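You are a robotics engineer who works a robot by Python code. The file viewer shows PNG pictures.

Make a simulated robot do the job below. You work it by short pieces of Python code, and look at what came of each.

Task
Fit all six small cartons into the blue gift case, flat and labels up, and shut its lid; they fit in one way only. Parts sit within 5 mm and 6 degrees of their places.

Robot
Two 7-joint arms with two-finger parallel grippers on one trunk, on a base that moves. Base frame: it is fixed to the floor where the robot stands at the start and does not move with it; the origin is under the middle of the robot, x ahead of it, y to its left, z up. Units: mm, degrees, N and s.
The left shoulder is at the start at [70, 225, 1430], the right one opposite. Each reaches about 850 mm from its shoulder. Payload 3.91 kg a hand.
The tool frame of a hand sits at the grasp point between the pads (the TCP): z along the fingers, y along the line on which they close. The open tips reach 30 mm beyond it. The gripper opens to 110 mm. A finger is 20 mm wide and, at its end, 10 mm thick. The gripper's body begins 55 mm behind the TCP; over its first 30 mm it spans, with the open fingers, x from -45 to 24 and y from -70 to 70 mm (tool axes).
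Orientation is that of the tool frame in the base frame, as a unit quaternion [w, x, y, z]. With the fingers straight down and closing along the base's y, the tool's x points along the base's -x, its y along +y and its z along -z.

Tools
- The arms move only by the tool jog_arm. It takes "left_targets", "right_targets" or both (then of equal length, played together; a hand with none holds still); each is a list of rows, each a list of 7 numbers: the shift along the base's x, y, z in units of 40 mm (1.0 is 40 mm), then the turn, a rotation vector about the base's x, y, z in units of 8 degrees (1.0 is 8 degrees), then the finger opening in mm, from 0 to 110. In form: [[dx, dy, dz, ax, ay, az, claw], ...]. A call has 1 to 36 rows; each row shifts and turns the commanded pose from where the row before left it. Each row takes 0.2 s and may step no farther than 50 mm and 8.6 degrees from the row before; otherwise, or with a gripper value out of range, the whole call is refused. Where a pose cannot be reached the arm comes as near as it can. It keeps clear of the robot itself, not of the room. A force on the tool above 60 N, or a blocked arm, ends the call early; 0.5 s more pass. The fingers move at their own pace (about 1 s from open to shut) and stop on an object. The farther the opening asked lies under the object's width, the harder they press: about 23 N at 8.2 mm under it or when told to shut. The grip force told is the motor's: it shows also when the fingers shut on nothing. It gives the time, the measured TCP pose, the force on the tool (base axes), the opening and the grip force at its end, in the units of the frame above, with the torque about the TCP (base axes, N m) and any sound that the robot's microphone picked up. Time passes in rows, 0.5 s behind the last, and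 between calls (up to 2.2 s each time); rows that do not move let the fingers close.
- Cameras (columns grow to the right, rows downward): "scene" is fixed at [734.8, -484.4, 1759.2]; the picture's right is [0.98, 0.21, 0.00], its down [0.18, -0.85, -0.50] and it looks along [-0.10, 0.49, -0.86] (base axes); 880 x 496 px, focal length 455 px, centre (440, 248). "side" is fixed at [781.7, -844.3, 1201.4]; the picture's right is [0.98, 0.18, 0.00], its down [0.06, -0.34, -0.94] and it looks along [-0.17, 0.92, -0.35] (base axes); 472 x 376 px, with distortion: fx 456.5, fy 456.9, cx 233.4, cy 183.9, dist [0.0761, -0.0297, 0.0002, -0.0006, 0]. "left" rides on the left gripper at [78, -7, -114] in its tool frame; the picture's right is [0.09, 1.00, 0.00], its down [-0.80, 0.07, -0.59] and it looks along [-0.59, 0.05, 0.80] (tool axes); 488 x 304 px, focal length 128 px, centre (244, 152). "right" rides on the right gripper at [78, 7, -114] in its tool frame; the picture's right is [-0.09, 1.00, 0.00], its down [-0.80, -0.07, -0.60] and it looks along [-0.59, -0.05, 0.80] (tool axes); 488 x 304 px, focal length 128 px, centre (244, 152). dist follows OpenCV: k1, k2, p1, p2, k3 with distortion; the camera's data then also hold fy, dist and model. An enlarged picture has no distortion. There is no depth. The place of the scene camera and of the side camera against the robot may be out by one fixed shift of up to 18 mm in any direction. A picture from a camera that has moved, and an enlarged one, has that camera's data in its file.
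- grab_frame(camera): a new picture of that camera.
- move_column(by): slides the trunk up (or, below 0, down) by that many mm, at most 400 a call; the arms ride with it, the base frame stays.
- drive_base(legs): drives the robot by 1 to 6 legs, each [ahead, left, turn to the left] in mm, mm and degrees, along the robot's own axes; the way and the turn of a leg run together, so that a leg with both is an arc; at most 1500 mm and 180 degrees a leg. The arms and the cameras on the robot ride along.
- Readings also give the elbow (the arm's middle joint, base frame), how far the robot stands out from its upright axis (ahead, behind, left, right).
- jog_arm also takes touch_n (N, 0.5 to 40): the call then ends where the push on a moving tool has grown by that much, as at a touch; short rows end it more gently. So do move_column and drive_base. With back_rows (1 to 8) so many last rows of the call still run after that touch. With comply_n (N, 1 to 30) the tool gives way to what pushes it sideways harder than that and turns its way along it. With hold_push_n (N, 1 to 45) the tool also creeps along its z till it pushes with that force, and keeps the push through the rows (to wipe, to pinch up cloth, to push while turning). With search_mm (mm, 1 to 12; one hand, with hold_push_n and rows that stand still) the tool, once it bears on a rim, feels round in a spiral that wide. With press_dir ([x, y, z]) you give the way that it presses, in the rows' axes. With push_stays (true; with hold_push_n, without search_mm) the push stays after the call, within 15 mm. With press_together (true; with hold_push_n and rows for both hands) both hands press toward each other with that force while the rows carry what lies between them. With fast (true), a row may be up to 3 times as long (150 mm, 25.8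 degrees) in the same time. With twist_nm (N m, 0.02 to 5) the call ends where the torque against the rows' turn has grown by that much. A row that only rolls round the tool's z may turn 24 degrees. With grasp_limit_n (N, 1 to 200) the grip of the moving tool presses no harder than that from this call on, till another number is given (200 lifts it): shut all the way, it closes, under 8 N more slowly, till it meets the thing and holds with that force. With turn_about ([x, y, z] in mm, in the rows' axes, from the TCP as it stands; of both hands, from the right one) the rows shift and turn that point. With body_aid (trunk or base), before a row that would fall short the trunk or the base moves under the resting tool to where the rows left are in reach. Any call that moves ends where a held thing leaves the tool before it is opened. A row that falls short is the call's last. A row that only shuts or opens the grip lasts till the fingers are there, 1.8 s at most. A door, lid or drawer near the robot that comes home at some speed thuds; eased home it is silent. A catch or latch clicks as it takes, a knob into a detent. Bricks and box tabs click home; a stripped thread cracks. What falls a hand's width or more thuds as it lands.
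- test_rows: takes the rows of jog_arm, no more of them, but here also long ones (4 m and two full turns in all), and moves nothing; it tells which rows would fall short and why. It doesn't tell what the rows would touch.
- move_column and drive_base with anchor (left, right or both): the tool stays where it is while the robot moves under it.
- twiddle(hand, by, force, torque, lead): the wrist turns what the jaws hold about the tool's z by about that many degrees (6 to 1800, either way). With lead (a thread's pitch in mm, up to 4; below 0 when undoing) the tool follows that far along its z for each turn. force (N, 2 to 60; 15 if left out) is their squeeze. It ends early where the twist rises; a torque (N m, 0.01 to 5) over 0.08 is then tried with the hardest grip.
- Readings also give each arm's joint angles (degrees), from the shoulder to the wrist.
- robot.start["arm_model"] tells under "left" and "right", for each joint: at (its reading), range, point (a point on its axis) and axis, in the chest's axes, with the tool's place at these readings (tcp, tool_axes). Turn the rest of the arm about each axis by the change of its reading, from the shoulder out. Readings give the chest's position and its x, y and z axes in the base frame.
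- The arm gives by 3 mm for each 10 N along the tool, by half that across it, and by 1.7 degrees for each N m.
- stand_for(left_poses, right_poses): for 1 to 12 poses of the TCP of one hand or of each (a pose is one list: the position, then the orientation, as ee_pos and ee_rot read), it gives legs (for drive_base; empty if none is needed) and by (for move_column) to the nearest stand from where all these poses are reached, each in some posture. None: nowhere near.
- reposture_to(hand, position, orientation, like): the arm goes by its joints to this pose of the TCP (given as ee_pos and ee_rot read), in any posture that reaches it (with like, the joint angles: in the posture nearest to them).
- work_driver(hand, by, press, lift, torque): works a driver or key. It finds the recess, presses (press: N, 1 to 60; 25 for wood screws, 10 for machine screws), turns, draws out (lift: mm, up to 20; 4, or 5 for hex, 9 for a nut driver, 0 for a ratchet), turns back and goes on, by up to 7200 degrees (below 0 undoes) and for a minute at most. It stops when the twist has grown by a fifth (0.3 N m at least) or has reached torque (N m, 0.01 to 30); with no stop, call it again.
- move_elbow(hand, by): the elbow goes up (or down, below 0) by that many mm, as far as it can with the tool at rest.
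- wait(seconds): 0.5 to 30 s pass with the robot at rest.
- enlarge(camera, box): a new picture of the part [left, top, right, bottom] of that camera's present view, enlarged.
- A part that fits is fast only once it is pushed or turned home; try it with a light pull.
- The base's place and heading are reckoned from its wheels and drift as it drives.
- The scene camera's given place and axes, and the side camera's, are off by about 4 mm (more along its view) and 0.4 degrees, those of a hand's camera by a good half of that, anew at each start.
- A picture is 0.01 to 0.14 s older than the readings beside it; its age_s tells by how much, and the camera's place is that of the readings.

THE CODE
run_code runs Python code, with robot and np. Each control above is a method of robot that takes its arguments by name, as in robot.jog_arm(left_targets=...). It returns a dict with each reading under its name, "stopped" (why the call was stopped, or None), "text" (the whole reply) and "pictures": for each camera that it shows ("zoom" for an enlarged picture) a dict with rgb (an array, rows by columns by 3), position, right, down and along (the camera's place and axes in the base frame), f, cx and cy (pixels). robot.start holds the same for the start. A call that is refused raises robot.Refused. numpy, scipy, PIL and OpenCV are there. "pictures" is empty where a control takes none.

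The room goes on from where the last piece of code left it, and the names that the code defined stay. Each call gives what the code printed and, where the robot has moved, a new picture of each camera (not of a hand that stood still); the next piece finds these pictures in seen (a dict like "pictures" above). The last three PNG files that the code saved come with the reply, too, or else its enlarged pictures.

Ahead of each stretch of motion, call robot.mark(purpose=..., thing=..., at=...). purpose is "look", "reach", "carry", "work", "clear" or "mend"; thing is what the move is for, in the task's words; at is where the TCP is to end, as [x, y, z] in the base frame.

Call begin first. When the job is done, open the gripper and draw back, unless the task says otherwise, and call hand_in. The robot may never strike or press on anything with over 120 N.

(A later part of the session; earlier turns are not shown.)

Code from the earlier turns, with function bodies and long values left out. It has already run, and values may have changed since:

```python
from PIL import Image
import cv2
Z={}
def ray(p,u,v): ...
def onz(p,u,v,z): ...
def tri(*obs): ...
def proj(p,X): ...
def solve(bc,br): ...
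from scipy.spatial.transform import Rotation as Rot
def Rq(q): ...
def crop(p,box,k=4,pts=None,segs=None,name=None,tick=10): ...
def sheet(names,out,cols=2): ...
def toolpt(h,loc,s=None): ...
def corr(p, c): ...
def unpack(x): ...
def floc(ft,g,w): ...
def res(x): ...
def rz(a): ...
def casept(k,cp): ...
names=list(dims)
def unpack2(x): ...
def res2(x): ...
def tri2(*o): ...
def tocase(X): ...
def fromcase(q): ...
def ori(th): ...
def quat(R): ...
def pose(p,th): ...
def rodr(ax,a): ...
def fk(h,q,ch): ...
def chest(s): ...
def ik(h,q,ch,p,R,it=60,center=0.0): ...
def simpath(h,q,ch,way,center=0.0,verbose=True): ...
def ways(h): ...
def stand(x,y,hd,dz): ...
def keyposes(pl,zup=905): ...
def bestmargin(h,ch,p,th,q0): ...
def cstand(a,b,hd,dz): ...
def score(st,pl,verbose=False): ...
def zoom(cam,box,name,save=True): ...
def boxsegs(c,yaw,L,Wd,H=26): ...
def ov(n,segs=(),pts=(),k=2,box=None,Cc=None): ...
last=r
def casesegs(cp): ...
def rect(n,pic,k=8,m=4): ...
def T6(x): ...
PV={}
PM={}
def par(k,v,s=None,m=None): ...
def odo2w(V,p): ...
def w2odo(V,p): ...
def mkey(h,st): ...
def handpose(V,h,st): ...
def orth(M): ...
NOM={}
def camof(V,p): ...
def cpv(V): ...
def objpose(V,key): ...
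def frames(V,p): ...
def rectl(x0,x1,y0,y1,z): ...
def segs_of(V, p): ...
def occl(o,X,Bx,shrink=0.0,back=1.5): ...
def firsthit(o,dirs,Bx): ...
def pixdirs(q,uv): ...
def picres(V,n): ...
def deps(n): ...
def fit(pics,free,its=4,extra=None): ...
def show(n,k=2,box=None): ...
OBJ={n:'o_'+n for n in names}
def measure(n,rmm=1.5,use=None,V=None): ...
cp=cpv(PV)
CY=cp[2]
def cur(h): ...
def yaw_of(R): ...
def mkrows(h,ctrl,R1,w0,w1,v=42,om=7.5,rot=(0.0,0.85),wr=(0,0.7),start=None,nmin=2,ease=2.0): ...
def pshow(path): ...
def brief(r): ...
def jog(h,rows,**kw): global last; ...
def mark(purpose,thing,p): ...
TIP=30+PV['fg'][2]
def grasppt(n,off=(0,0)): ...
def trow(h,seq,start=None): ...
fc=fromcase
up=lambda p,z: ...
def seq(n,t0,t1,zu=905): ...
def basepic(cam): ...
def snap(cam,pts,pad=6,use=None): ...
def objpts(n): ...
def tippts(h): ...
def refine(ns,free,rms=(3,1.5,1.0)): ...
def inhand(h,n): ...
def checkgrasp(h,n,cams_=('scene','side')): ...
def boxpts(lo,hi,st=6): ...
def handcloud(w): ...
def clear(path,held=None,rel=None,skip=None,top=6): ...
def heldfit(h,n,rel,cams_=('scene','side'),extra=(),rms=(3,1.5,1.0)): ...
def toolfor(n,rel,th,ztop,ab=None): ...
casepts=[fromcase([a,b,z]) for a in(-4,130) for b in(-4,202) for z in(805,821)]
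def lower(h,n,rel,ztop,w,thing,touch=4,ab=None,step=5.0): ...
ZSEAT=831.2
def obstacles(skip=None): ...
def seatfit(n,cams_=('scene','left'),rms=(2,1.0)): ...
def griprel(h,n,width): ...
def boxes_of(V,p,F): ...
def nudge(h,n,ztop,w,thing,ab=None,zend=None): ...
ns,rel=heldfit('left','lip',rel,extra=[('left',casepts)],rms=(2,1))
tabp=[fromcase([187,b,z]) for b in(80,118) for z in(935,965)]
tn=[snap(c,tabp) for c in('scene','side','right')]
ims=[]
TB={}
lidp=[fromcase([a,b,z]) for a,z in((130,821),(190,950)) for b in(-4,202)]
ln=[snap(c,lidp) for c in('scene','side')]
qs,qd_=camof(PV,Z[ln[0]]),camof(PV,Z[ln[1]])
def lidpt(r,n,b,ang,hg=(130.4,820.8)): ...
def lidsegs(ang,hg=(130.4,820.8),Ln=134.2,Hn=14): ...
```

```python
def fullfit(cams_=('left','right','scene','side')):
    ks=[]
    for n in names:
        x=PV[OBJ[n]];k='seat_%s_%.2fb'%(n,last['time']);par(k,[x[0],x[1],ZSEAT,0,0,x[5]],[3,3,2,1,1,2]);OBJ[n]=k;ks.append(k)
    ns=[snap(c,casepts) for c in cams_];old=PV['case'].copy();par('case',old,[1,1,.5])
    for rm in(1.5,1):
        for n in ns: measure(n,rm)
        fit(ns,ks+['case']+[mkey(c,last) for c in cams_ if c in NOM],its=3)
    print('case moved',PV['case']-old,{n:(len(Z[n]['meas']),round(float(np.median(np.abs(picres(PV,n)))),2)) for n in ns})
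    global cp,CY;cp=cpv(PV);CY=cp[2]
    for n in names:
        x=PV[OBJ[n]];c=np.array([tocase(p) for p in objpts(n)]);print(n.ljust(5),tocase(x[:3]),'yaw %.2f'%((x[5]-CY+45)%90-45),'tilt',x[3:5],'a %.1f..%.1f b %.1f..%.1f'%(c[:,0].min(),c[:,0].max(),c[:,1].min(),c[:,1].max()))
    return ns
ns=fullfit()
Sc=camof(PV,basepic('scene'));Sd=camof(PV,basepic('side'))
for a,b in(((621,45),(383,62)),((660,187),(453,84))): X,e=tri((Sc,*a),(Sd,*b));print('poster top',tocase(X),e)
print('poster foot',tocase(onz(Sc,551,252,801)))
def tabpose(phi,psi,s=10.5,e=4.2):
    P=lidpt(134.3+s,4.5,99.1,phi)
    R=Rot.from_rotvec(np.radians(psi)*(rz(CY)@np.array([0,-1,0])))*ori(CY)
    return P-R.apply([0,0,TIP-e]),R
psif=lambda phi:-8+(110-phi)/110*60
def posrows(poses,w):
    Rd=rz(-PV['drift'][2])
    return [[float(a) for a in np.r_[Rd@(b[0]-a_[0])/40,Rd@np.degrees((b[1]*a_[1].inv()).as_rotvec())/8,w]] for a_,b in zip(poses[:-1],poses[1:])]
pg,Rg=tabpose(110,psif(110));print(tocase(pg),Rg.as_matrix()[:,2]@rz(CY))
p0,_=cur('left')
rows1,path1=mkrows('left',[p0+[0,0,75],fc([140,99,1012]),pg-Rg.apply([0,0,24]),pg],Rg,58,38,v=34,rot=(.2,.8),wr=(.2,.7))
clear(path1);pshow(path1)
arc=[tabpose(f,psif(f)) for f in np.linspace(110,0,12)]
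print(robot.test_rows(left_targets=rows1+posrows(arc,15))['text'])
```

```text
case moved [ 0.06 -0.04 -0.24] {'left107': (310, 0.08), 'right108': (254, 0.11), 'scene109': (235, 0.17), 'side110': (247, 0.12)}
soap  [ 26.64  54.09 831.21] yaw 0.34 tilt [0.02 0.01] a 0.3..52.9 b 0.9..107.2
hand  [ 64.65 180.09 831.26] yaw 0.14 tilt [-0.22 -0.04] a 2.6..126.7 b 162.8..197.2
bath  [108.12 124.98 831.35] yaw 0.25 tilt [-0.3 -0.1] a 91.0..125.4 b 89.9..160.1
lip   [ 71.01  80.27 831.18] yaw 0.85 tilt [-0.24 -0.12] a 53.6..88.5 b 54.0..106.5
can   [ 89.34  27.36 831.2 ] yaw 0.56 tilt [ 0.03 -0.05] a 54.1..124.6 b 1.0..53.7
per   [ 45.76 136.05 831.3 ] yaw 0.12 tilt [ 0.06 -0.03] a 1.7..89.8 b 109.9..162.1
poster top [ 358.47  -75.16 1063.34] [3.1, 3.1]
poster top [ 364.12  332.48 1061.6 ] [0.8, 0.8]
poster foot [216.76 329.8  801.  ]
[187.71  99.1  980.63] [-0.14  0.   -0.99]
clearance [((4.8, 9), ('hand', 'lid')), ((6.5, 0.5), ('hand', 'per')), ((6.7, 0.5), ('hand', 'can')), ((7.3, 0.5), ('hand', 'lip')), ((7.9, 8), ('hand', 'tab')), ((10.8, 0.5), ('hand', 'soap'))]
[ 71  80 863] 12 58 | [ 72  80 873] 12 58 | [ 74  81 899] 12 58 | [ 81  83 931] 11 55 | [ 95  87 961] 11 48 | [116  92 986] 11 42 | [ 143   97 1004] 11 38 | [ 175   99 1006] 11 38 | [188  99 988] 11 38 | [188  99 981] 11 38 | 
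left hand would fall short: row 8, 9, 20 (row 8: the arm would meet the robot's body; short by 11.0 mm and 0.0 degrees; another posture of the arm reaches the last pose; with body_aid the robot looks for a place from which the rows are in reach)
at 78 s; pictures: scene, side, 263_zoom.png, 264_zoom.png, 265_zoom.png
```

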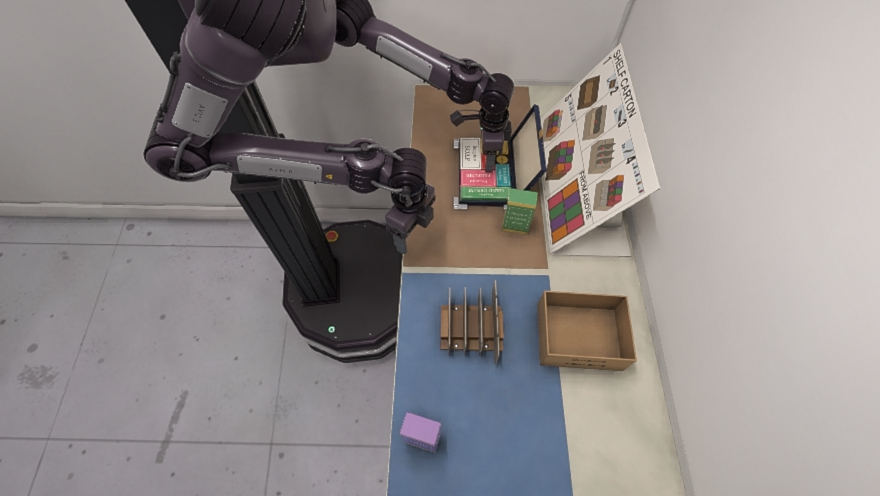

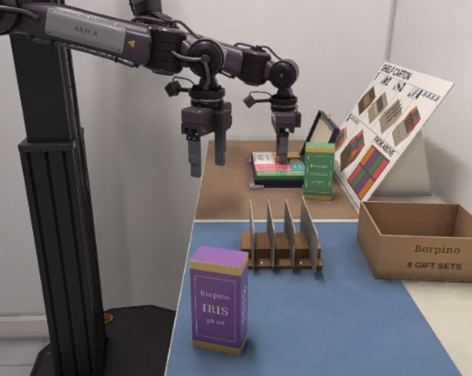

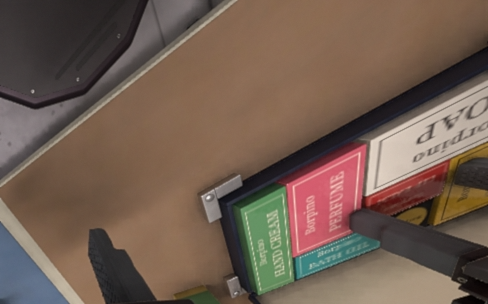

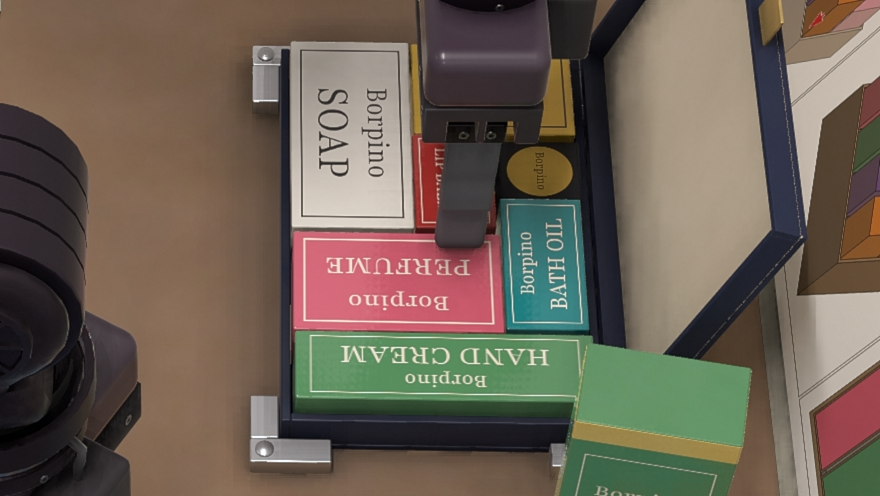

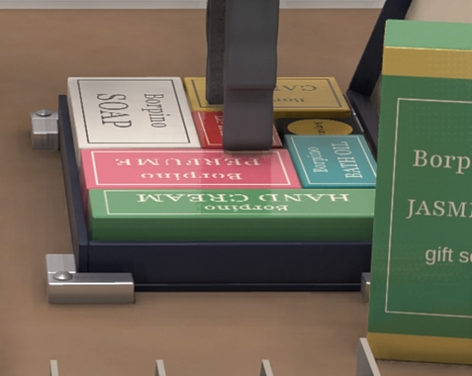

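```python
A_,B_=Z['scene20']['rgb'].astype(float),Z['scene109']['rgb'].astype(float)
print(Z['scene20']['cx'],Z['scene109']['cx'],Z['scene20']['cy'],Z['scene109']['cy'])
for nm,(l,t,r,b) in {'FL':(265,38,288,120),'FR':(262,410,335,470),'lidTL':(730,0,800,60),'lidTR':(750,210,812,265)}.items():
    a=A_[t:b,l:r].mean(-1).astype(np.float32);c=B_[t:b,l:r].mean(-1).astype(np.float32)
    M=np.eye(2,3,dtype=np.float32);cc,M=cv2.findTransformECC(a,c,M,cv2.MOTION_TRANSLATION,(3,100,1e-6),None,1);print(nm,round(cc,3),M[:,2])
for ps0,ps1 in((-3,45),(0,45),(0,40),(5,40),(5,35),(10,45)):
    psif=lambda phi:ps0+(110-phi)/110*(ps1-ps0)
    pg,Rg=tabpose(110,psif(110))
    rows1,path1=mkrows('left',[p0+[0,0,75],fc([140,99,1012]),pg-Rg.apply([0,0,24]),pg],Rg,58,38,v=34,rot=(.2,.8),wr=(.2,.7))
    arc=[tabpose(f,psif(f)) for f in np.linspace(110,0,23)]
    print(ps0,ps1,len(rows1),robot.test_rows(left_targets=rows1+posrows(arc,15))['text'][:170])
```

```text
168.1 168.1 699.2 699.2
FL 0.954 [-0.07 -0.06]
FR 0.998 [-0.05  0.08]
lidTL 0.992 [-0.17 -0.02]
lidTR 0.996 [-0.07 -0.07]
-3 45 9 left hand would fall short: row 5, 6, 7, 8 (row 5: the arm would meet the robot's body; short by 33.0 mm and 1.0 degrees; another posture of the arm reaches the last pose
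0 45 9 left hand would fall short: row 5, 6, 7, 8, 9 (row 5: the arm would meet the robot's body; short by 23.0 mm and 0.0 degrees; another posture of the arm reaches the last p
0 40 9 left hand would fall short: row 5, 6, 7, 8, 9 (row 5: the arm would meet the robot's body; short by 23.0 mm and 0.0 degrees; another posture of the arm reaches the last p
5 40 9 left hand would fall short: row 6, 7, 8, 9 (row 6: the arm would meet the robot's body; short by 29.0 mm and 1.0 degrees; another posture of the arm reaches the last pose
5 35 9 left hand would fall short: row 6, 7, 8, 9 (row 6: the arm would meet the robot's body; short by 29.0 mm and 1.0 degrees; another posture of the arm reaches the last pose
10 45 9 every row is in reach
at 78 s; pictures: scene, side
```

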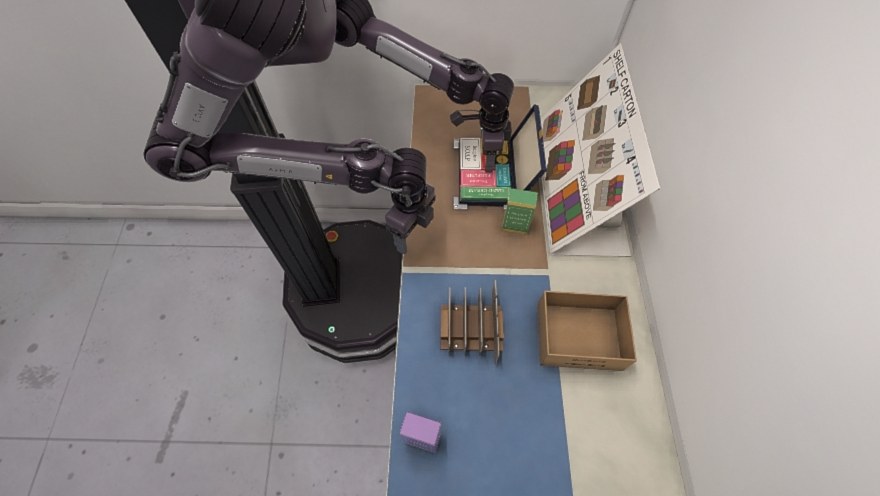

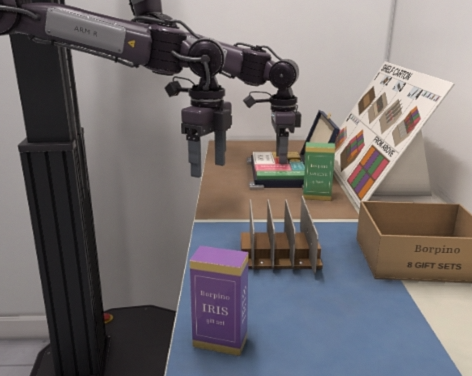

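```python
par('case',PM['case'],[1,1,.5]);cp=cpv(PV);CY=cp[2];print(cp)
for ps0,ps1 in((10,45),(14,45),(18,45),(14,50)):
  for db in(0,15,30):
    psif=lambda phi:ps0+(110-phi)/110*(ps1-ps0)
    off=rz(CY)@np.array([0,-db,0])
    pg,Rg=tabpose(110,psif(110));pg=pg+off
    rows1,path1=mkrows('left',[p0+[0,0,70],fc([135,99+db,1008]),pg-Rg.apply([0,0,22]),pg],Rg,58,38,v=34,rot=(.08,.55),wr=(.2,.7))
    arc=[tabpose(f,psif(f)) for f in np.linspace(110,0,23)]
    print(ps0,ps1,db,len(rows1),robot.test_rows(left_targets=rows1+posrows(arc,15))['text'][:130])
    if db==0: clear(path1,top=4)
```

```text
[608.81 378.93  10.83 126.56 198.27   3.82 804.66 820.81  91.44 126.04  55.31  88.81 827.61]
10 45 0 9 every row is in reach
clearance [((2.9, 9), ('hand', 'lid')), ((6.2, 0.5), ('hand', 'per')), ((6.4, 0.5), ('hand', 'can')), ((7.0, 0.5), ('hand', 'lip'))]
10 45 15 9 every row is in reach
10 45 30 9 every row is in reach
14 45 0 9 every row is in reach
clearance [((2.1, 9), ('hand', 'lid')), ((6.1, 0.5), ('hand', 'per')), ((6.3, 0.5), ('hand', 'can')), ((7.0, 0.5), ('hand', 'lip'))]
14 45 15 9 every row is in reach
14 45 30 9 every row is in reach
18 45 0 9 every row is in reach
clearance [((1.4, 9), ('hand', 'lid')), ((6.1, 0.5), ('hand', 'per')), ((6.3, 0.5), ('hand', 'can')), ((6.9, 0.5), ('hand', 'lip'))]
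18 45 15 9 every row is in reach
18 45 30 9 every row is in reach
14 50 0 9 every row is in reach
clearance [((2.1, 9), ('hand', 'lid')), ((6.1, 0.5), ('hand', 'per')), ((6.3, 0.5), ('hand', 'can')), ((7.0, 0.5), ('hand', 'lip'))]
14 50 15 9 every row is in reach
14 50 30 9 every row is in reach
at 78 s; pictures: scene, side
```

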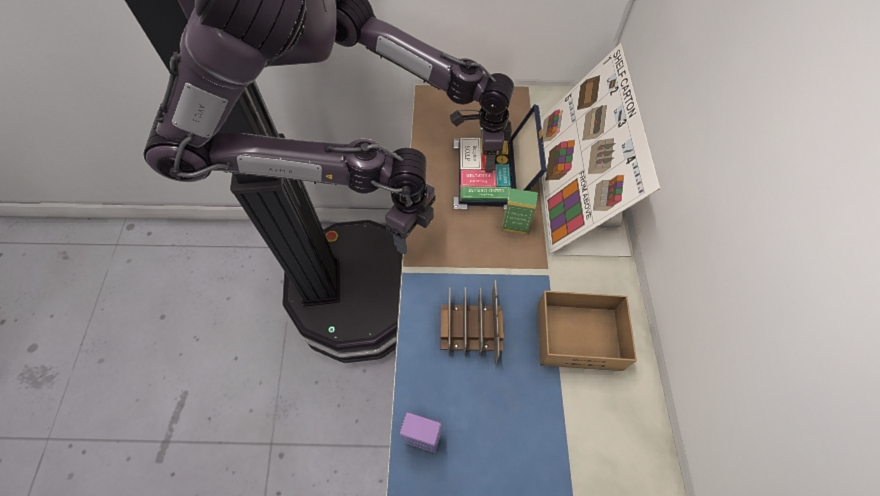

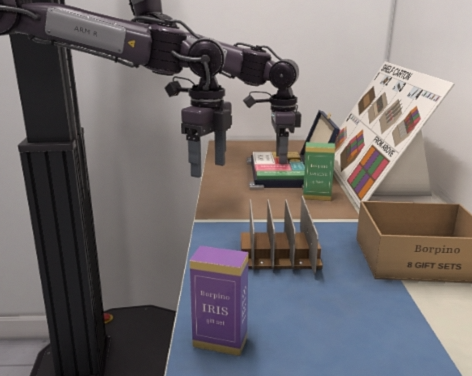

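```python
ps0,ps1=10,50
psif=lambda phi:ps0+(110-phi)/110*(ps1-ps0)
pg,Rg=tabpose(110,psif(110));pe=pg-Rg.apply([0,0,0.7])
rows1,path1=mkrows('left',[p0+[0,0,70],fc([135,99,1008]),pg-Rg.apply([0,0,22]),pe],Rg,58,36,v=32,rot=(.08,.55),wr=(.2,.7))
arc=[tabpose(f,psif(f)) for f in np.linspace(110,0,23)]
t=robot.test_rows(left_targets=rows1+posrows(arc,15))['text'];print(t);clear(path1);pshow(path1)
if t.startswith('every'):
    mark('reach','lid of the gift case',pe);jog('left',rows1)
    ns=[snap('left',casepts),snap('left',tippts('left')),snap('scene',tippts('left')),snap('side',tippts('left'))]
    for n in ns[1:]: Z[n]['use']=['left']
    refine(ns,[mkey('left',last)])
    p,R=cur('left');print('error in tool axes',R.inv().apply(pg-p),np.degrees((Rg*R.inv()).as_rotvec()))
    tabq=[lidpt(r_,4.5,b_,110) for r_,b_ in((134.5,89.3),(148.5,89.3),(148.5,108.8),(134.5,108.8))]
    ims=[]
    for n in ns:
        q=camof(PV,Z[n]);h_,w_=q['rgb'].shape[:2];box=[0,0,w_,h_] if w_<600 else [200,60,688,436]
        ims.append(crop(q,box,2,pts=[proj(q,X) for X in tabq],tick=20))
    sheet(ims,'sheet1',2)
```

```text
every row is in reach
clearance [((3.5, 9), ('hand', 'lid')), ((6.1, 0.5), ('hand', 'per')), ((6.4, 0.5), ('hand', 'can')), ((6.9, 9), ('hand', 'tab')), ((7.0, 0.5), ('hand', 'lip')), ((10.6, 0.5), ('hand', 'soap'))]
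[ 71  81 863] 12 58 | [ 71  81 873] 12 58 | [ 73  81 897] 11 58 | [ 80  83 927] 11 55 | [ 92  87 955] 11 47 | [111  92 979] 11 40 | [134  97 999] 11 36 | [ 164   99 1003] 11 36 | [178  99 988] 11 36 | [180  99 981] 11 36 | 
t 80.5 stopped: None
left case [180.72 100.19 979.2 ] yaw 10.9 F [0.4, 0.0, 0.0] M [-0.01, -0.01, -0.01] w 35.6 0.1 q [25.9, -8.1, -28.8, 66.6, -18.9, -83.3, 41.1] elbow [-176.  -50. 1170.]
right case [-104.9   350.88  924.9 ] yaw -20.1 F [-0.4, -0.3, 0.7] M [0.01, 0.03, 0.0] w 75.8 0.1 q [-43.3, -2.9, 2.1, 123.4, 4.2, -79.9, 31.2] elbow [-456.  374. 1198.]
left joints allow a turn about the tool's z of: [340.0, -10.0]
{'left111': (149, 0.11), 'left112': (21, 0.16), 'scene113': (0, None), 'side114': (16, 0.35)}
m_left_80.50 [-1.46 -0.26  0.99 -0.04 -0.11 -0.04] +- [0.14 0.31 0.18 0.11 0.06 0.04]
error in tool axes [-0.52  1.07 -0.21] [ 0.3   0.16 -0.2 ]
at 80 s; pictures: scene, left, side, sheet1.png
```

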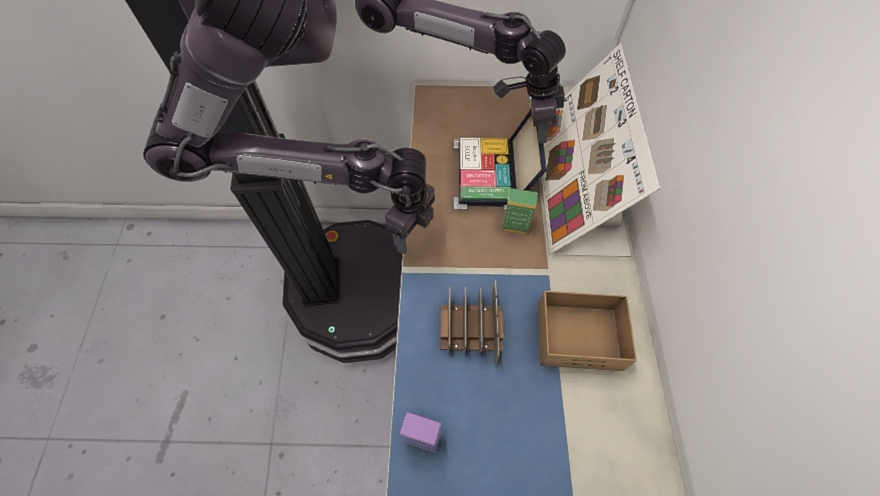

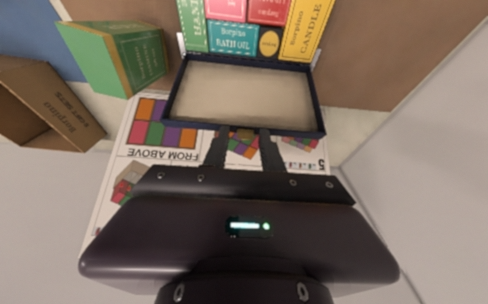

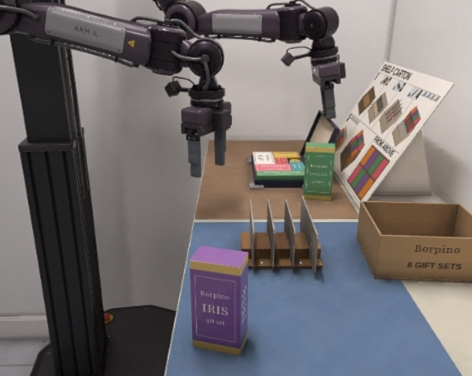

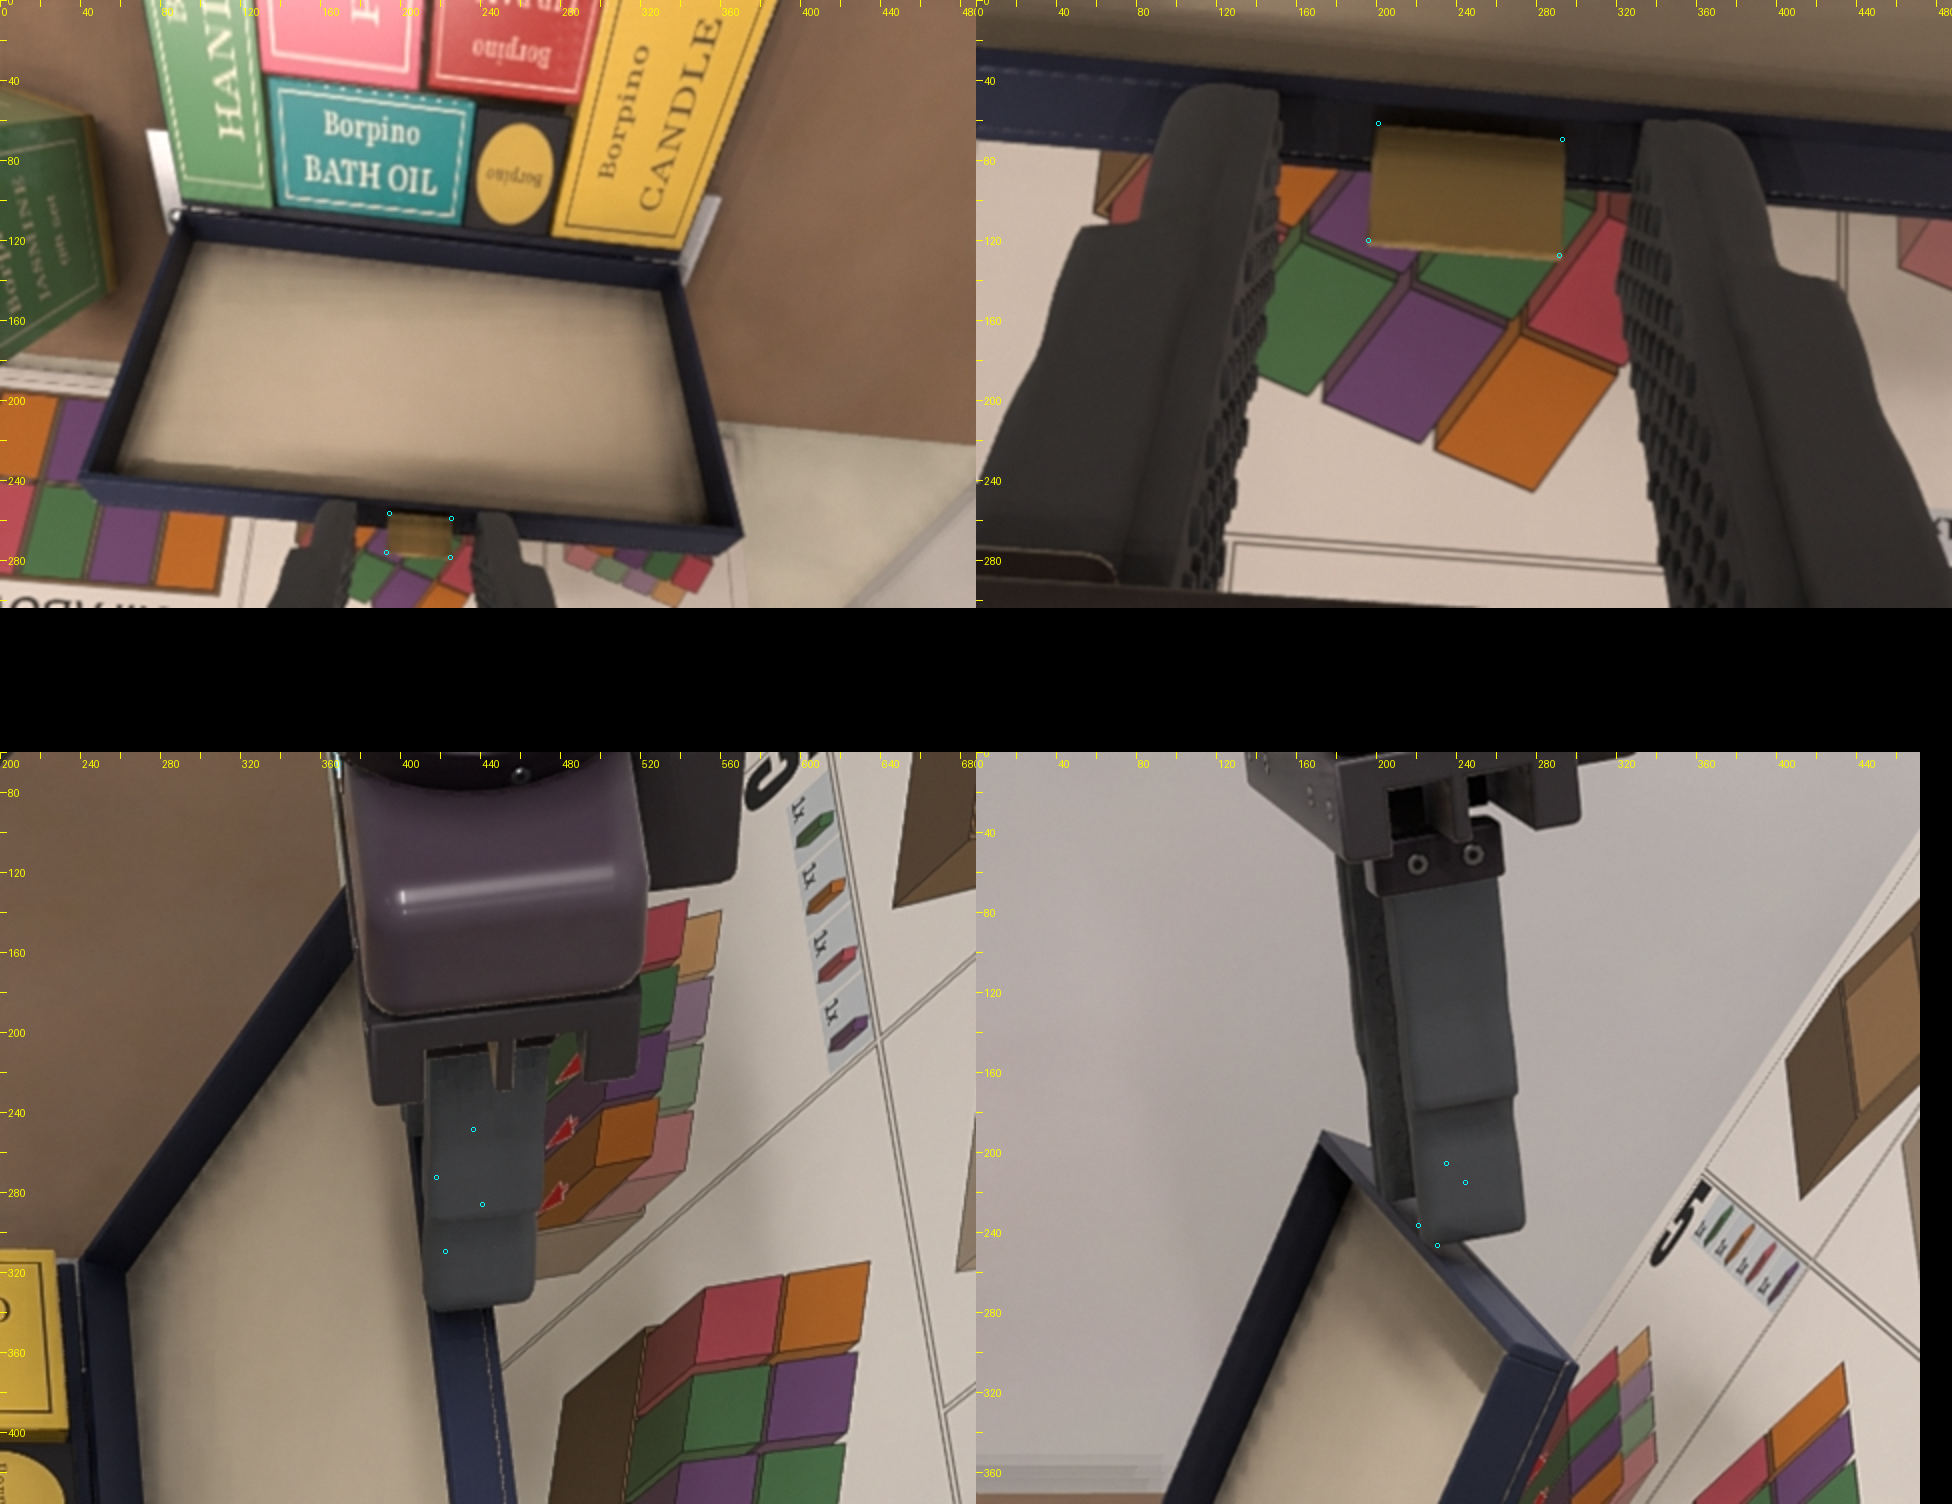

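```python
mark('reach','lid of the gift case',pg)
rows=posrows([cur('left'),(pg+rz(CY)@np.array([0,.2,0]),Rg)],30)+[[0,0,0,0,0,0,14.5]]
r=jog('left',rows)
def lookhand():
    ns=[snap('left',casepts),snap('left',tippts('left')),snap('scene',tippts('left')+casepts),snap('side',tippts('left')+casepts)]
    return ns
ns=lookhand();sheet([Image.fromarray(Z[n]['rgb']) for n in ns],'sheet1',2)
```

```text
t 81.6 stopped: None
left case [181.1   98.73 980.8 ] yaw 10.6 F [-0.7, -0.6, 0.4] M [0.04, -0.03, 0.01] w 19.4 13.7 q [26.2, -8.0, -28.8, 66.4, -19.1, -83.6, 40.7] elbow [-176.  -53. 1172.]
right case [-104.41  350.97  924.7 ] yaw -20.1 F [-0.6, 0.5, -0.1] M [-0.02, -0.02, 0.0] w 75.8 0.1 q [-43.3, -2.9, 2.1, 123.4, 4.2, -79.9, 31.2] elbow [-456.  374. 1198.]
left joints allow a turn about the tool's z of: [340.0, -10.0]
at 82 s; pictures: scene, left, side, sheet1.png
```

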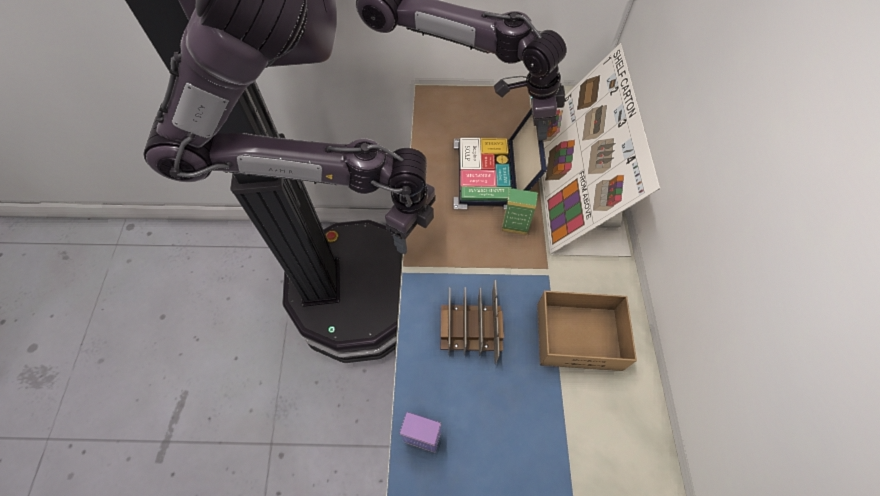

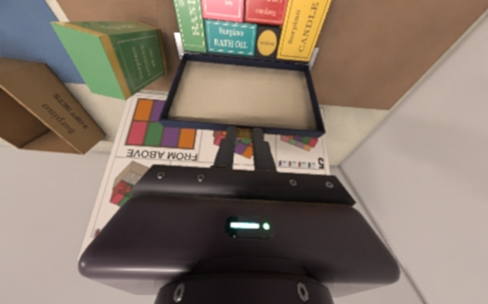

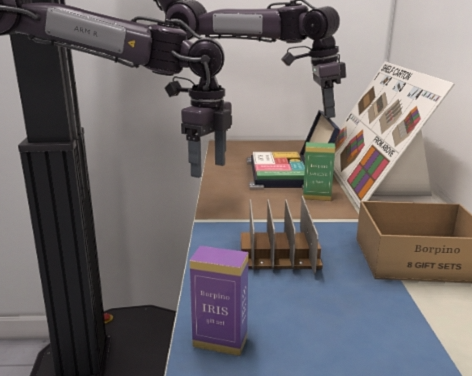

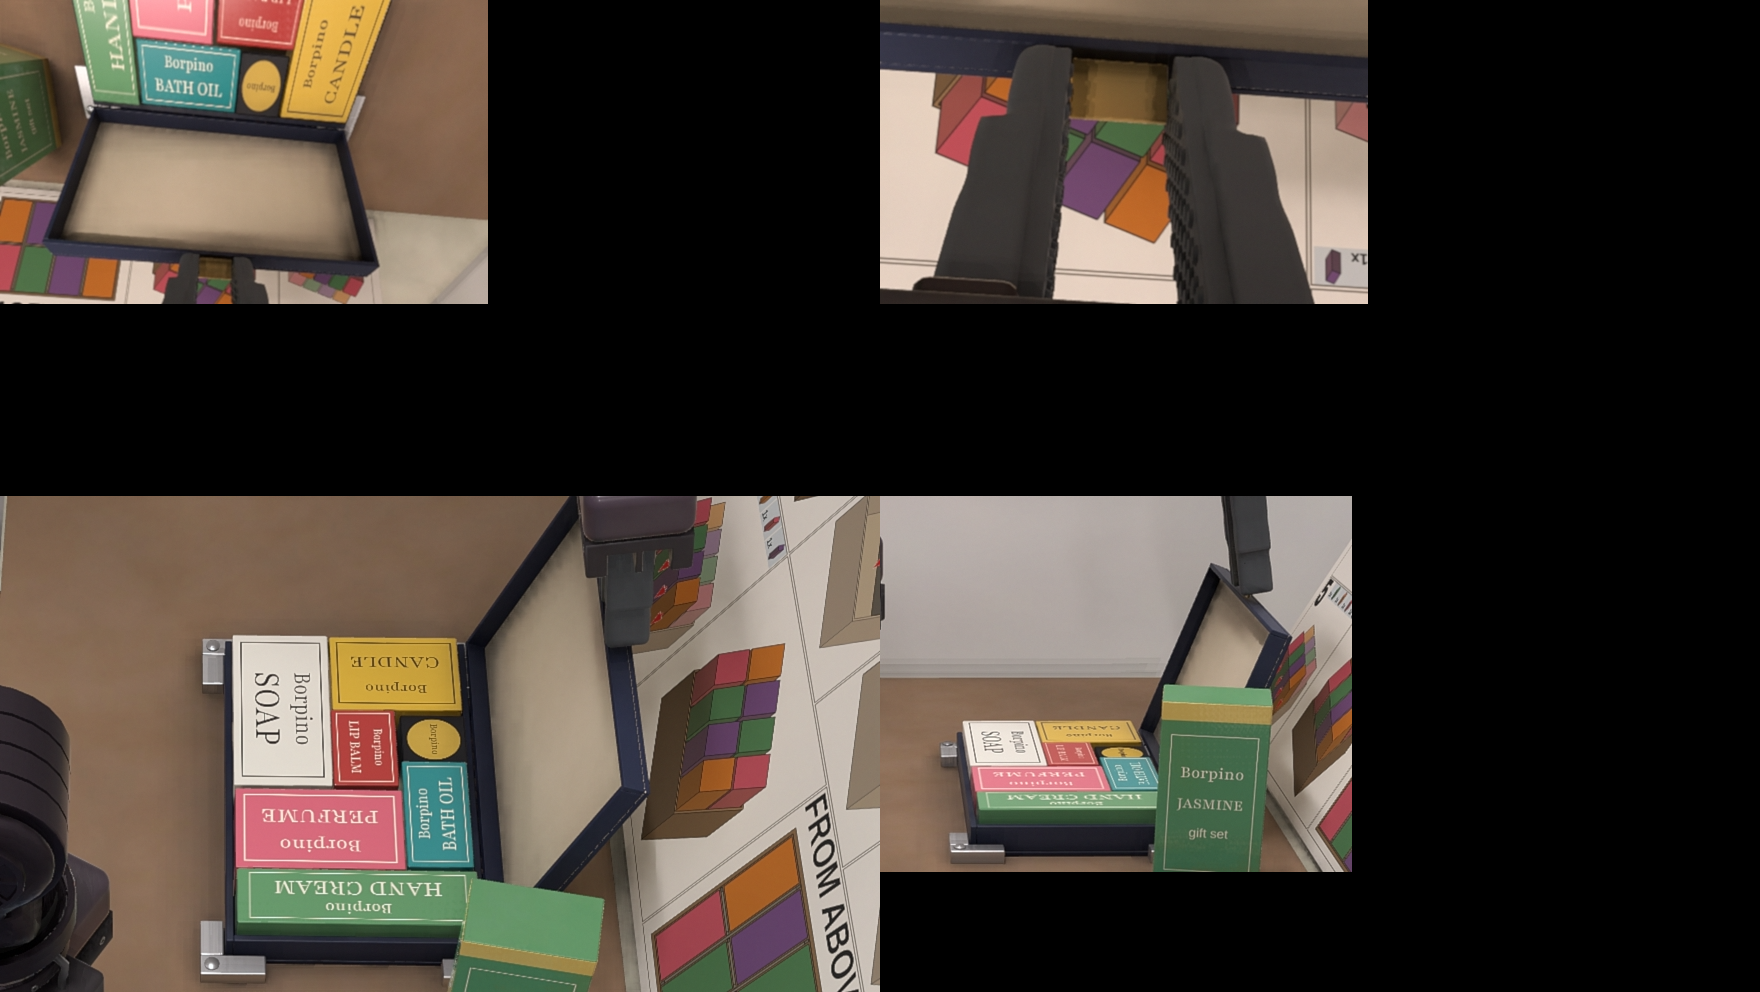

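```python
phis=[110,108.5,105.5,101.5,97,92.5,88,83.5,79,74.5,70,66,62.5,60]
rows=posrows([tabpose(f,psif(f)) for f in phis],14.5)
t=robot.test_rows(left_targets=rows)['text'];print(t)
if t.startswith('every'):
    mark('work','lid of the gift case',tabpose(0,psif(0))[0]);r=jog('left',rows)
    ns=lookhand()
    def lidview(ns,phi):
        ims=[]
        for n in ns:
            q=camof(PV,Z[n]);h_,w_=q['rgb'].shape[:2];ims.append(crop(q,[0,0,w_,h_],1 if w_>600 else 2,segs=[(proj(q,a),proj(q,b)) for a,b in lidsegs(phi)] if Z[n]['cam']!='left' else None,tick=40))
        sheet(ims,'sheet1',2)
    lidview(ns,60);print(tocase(tabpose(60,psif(60))[0]))
```

```text
every row is in reach
t 84.5 stopped: None
left case [ 49.76  99.09 971.  ] yaw 10.6 F [0.2, -2.8, -1.0] M [-0.1, 0.06, 0.03] w 19.7 14.0 q [15.7, 21.9, -62.8, 102.3, -1.0, -73.7, 58.8] elbow [-253. -190. 1157.]
right case [-104.57  350.74  924.8 ] yaw -20.1 F [0.0, 0.2, 0.4] M [0.01, -0.01, -0.03] w 75.8 0.1 q [-43.1, -2.9, 2.1, 123.3, 4.2, -80.0, 31.2] elbow [-454.  373. 1198.]
left joints allow a turn about the tool's z of: [360.0, -150.0]
[ 49.83  99.1  970.97]
at 85 s; pictures: scene, left, side, sheet1.png
```

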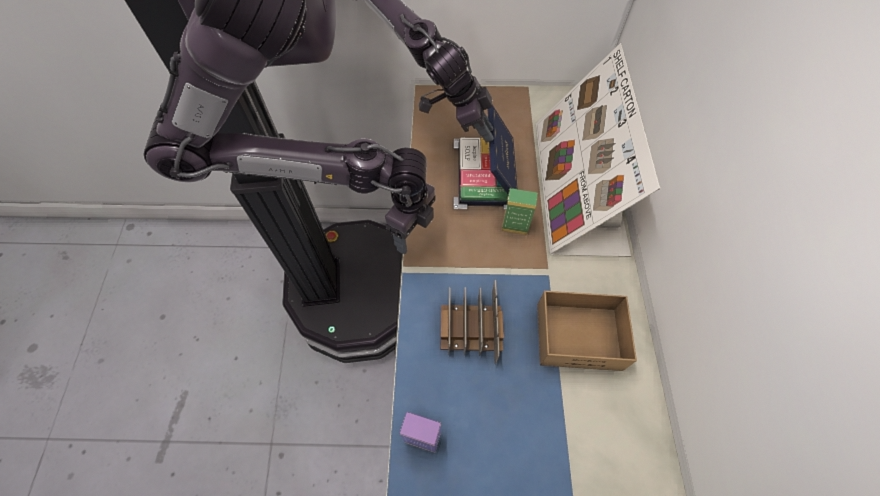

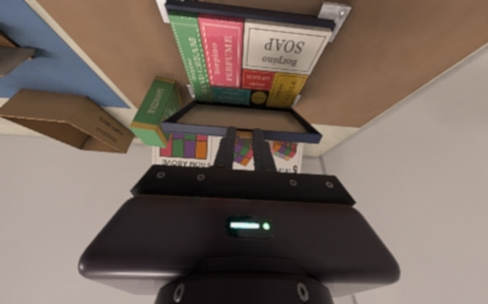

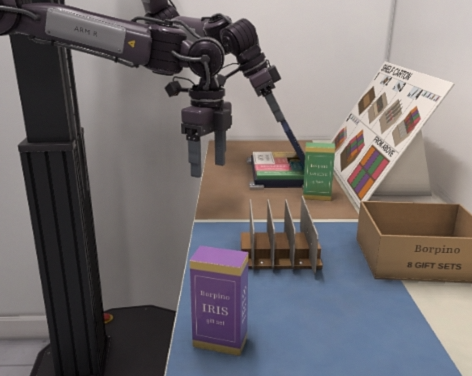

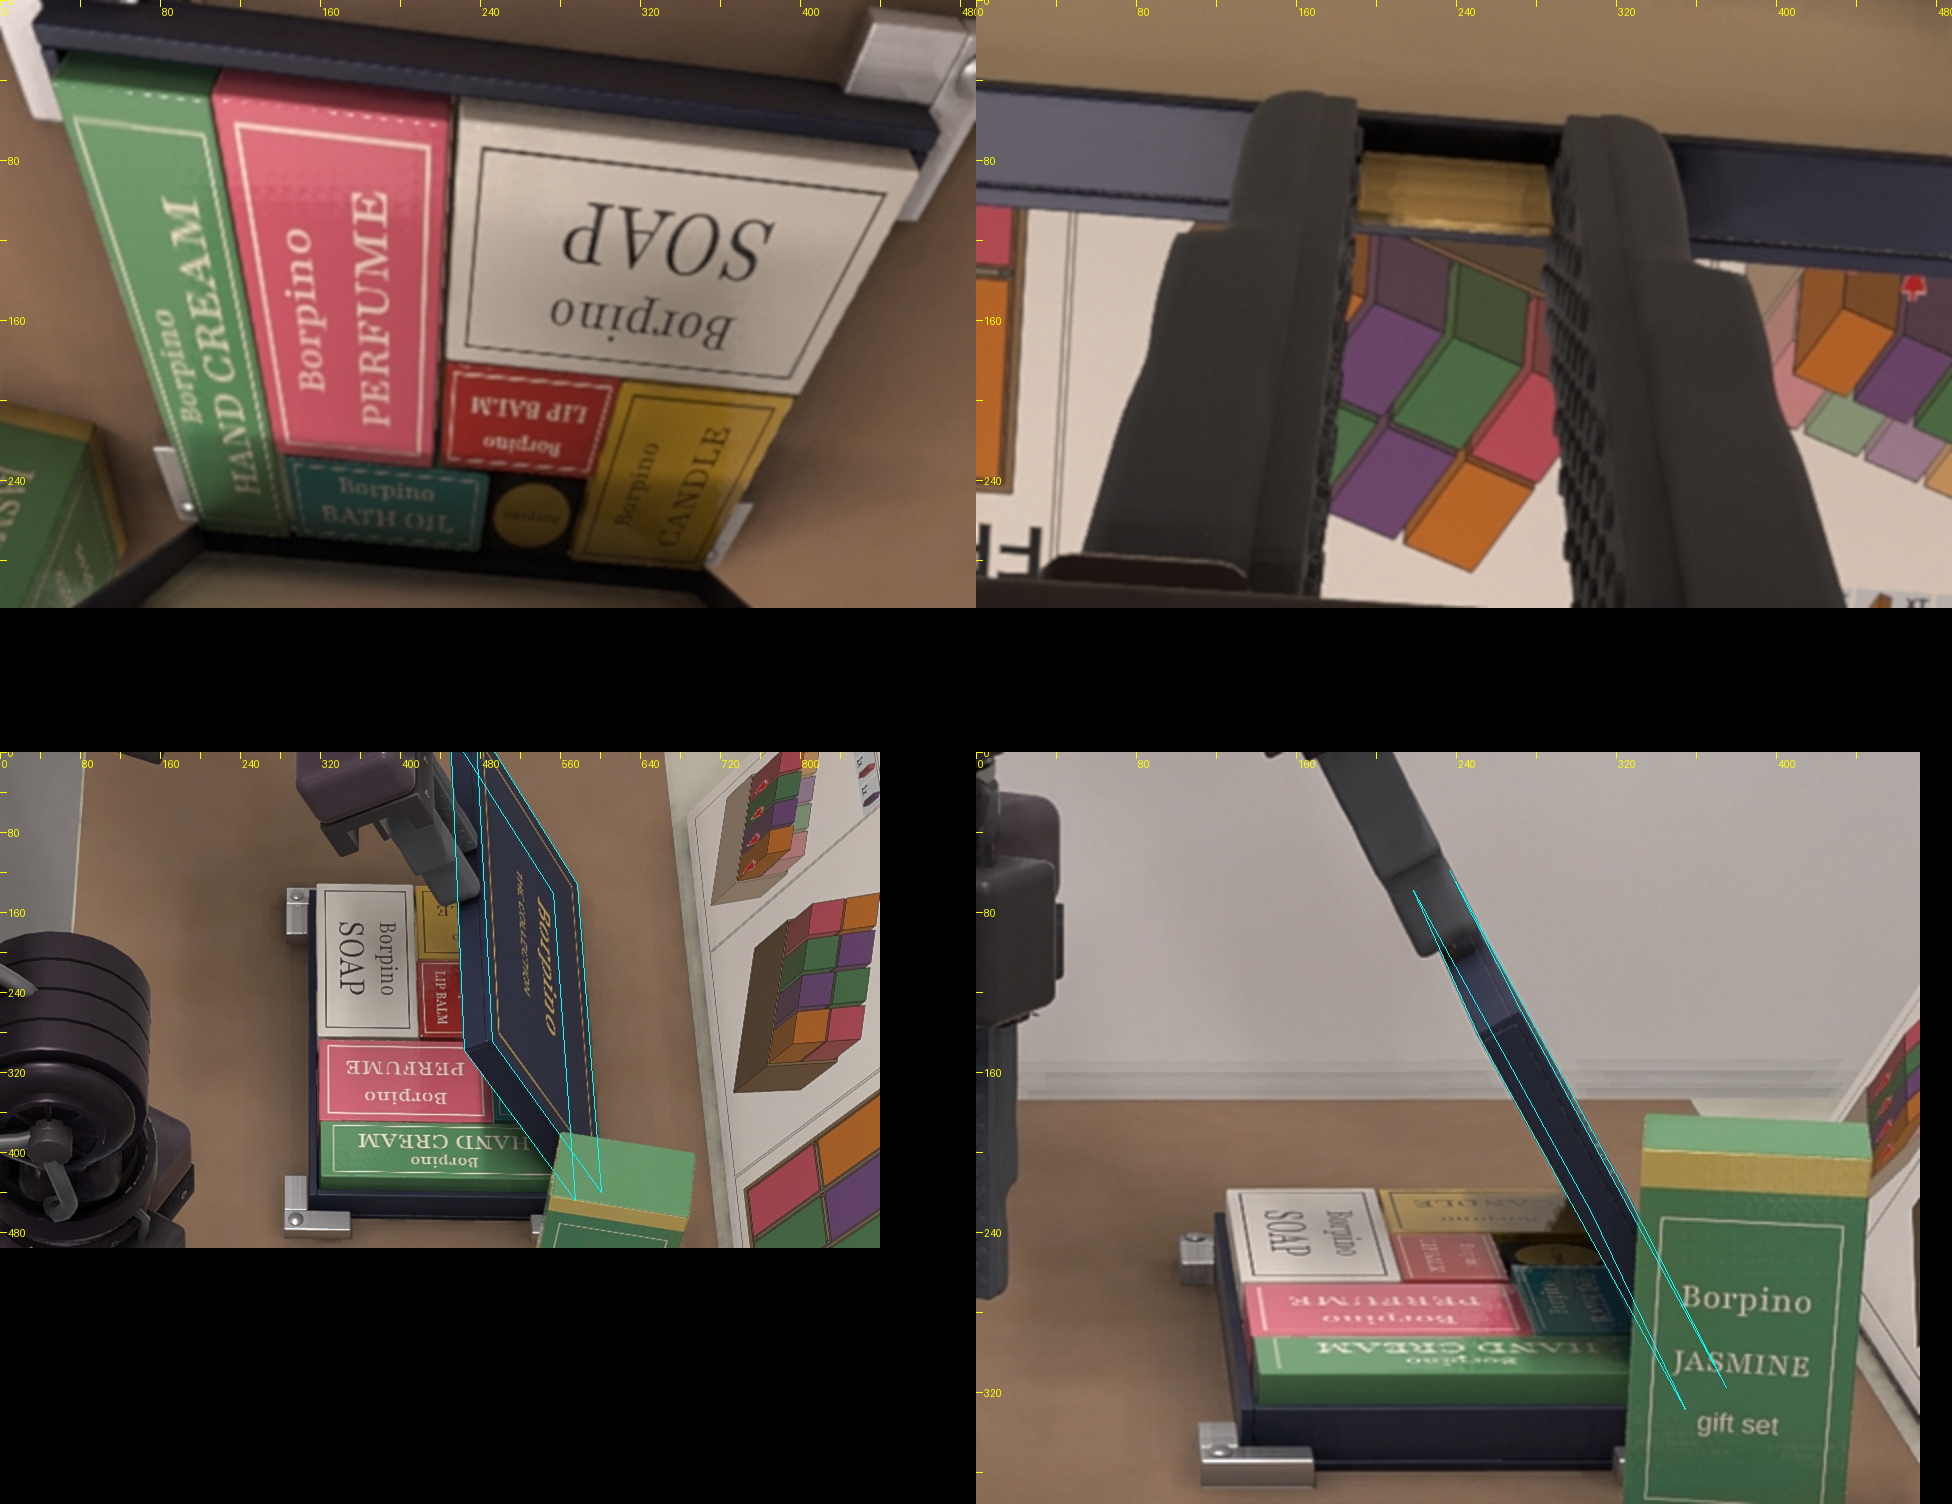

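```python
print([l for l in last['text'].split('\n') if l.startswith(('stands','robot x','chest'))])
def simposes(h,q,ch,poses):
    p,R,_,_=fk(h,q,ch);dp=p-poses[0][0];out=[]
    for P,Rr in poses:
        q,e,Ps=ik(h,q,ch,P+dp,Rr.as_matrix(),it=15);out.append((q,e,Ps))
    return out
# does the model reproduce the last stretch?
o=simposes('left',[26.2,-8.0,-28.8,66.4,-19.1,-83.6,40.7],chest(last),[tabpose(f,psif(f)) for f in phis])
print('past',[int(tocase(a[2][3])[1]) for a in o],np.round(o[-1][0]))
qn=last['left_joint angles'];psi60=psif(60)
for ps1_ in(50,45,40,35,28):
    pf=lambda f:psi60+(60-f)/60*(ps1_-psi60)
    o=simposes('left',qn,chest(last),[tabpose(f,pf(f)) for f in np.linspace(60,0,13)])
    print(ps1_,[int(tocase(a[2][3])[1]) for a in o],np.round(o[-1][0]))
# swivel curve at the present pose
p_,R_,_,_=fk('left',qn,chest(last));q=np.array(qn)
for i in range(9):
    p0_,R0_,Ps,As=fk('left',q,chest(last));J=np.r_[np.cross(As,p0_-Ps).T/300,As.T];nv=np.linalg.svd(J)[2][-1];nv*=-np.sign(nv[1])
    print(np.round(q),np.round(tocase(Ps[3])));q=ik('left',q+nv*9,chest(last),p_,R_)[0]
Sc=camof(PV,basepic('scene'))
n=snap('scene',[fromcase([-250,-265,801]),fromcase([100,-265,801]),fromcase([-250,-190,1157])]);Image.fromarray(Z[n]['rgb']).save('sheet1.png')
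q=camof(PV,Z['l_wall']);print('wall foot',[tocase(onz(q,u,v,0)) for u,v in((193,10),(184,140))])
```

```text
['robot x, y, heading: [276.3, 161.6, 18.8]', 'stands out: [445.0, 265.0, 391.0, 296.0]', 'chest position: [280.0, 163.8, 1430.7]', 'chest axes: [[0.9471, 0.3209, -0.0016], [-0.3209, 0.9471, 0.0005], [0.0017, 0.0, 1.0]]']
past [-49, -51, -56, -63, -71, -81, -93, -105, -119, -135, -151, -165, -177, -186] [ 16.  22. -62. 102.  -2. -74.  60.]
50 [-185, -200, -211, -219, -222, -220, -215, -208, -199, -189, -179, -168, -157] [  32.   14. -126.   77.   55.  -58.   70.]
45 [-185, -198, -209, -216, -220, -221, -218, -214, -207, -200, -192, -183, -174] [  31.   18. -118.   81.   47.  -58.   69.]
40 [-185, -196, -206, -213, -217, -219, -219, -216, -212, -207, -201, -194, -187] [  28.   21. -110.   85.   38.  -58.   68.]
35 [-185, -194, -202, -209, -213, -216, -217, -216, -214, -210, -206, -201, -195] [  25.   23. -100.   87.   28.  -58.   68.]
28 [-185, -191, -197, -202, -206, -208, -209, -209, -208, -206, -203, -199, -195] [ 18.  24. -86.  89.  15. -60.  66.]
[ 16.  22. -63. 102.  -1. -74.  59.] [-258. -187. 1160.]
[ 14.  21. -62. 102.   5. -74.  52.] [-265. -182. 1156.]
[ 12.  20. -61. 102.  11. -73.  46.] [-272. -175. 1152.]
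[ 11.  19. -61. 102.  16. -73.  39.] [-278. -168. 1149.]
[  9.  17. -60. 102.  22. -73.  33.] [-285. -160. 1145.]
[  7.  15. -59. 101.  27. -72.  26.] [-292. -150. 1142.]
[  6.  13. -58. 101.  32. -71.  19.] [-298. -139. 1138.]
[  4.  11. -56. 100.  37. -70.  12.] [-306. -127. 1136.]
[  2.   9. -54. 100.  42. -69.   6.] [-313. -113. 1133.]
wall foot [array([-419.51, -267.12,    0.  ]), array([ -98.83, -263.65,    0.  ])]
at 85 s; pictures: sheet1.png
```

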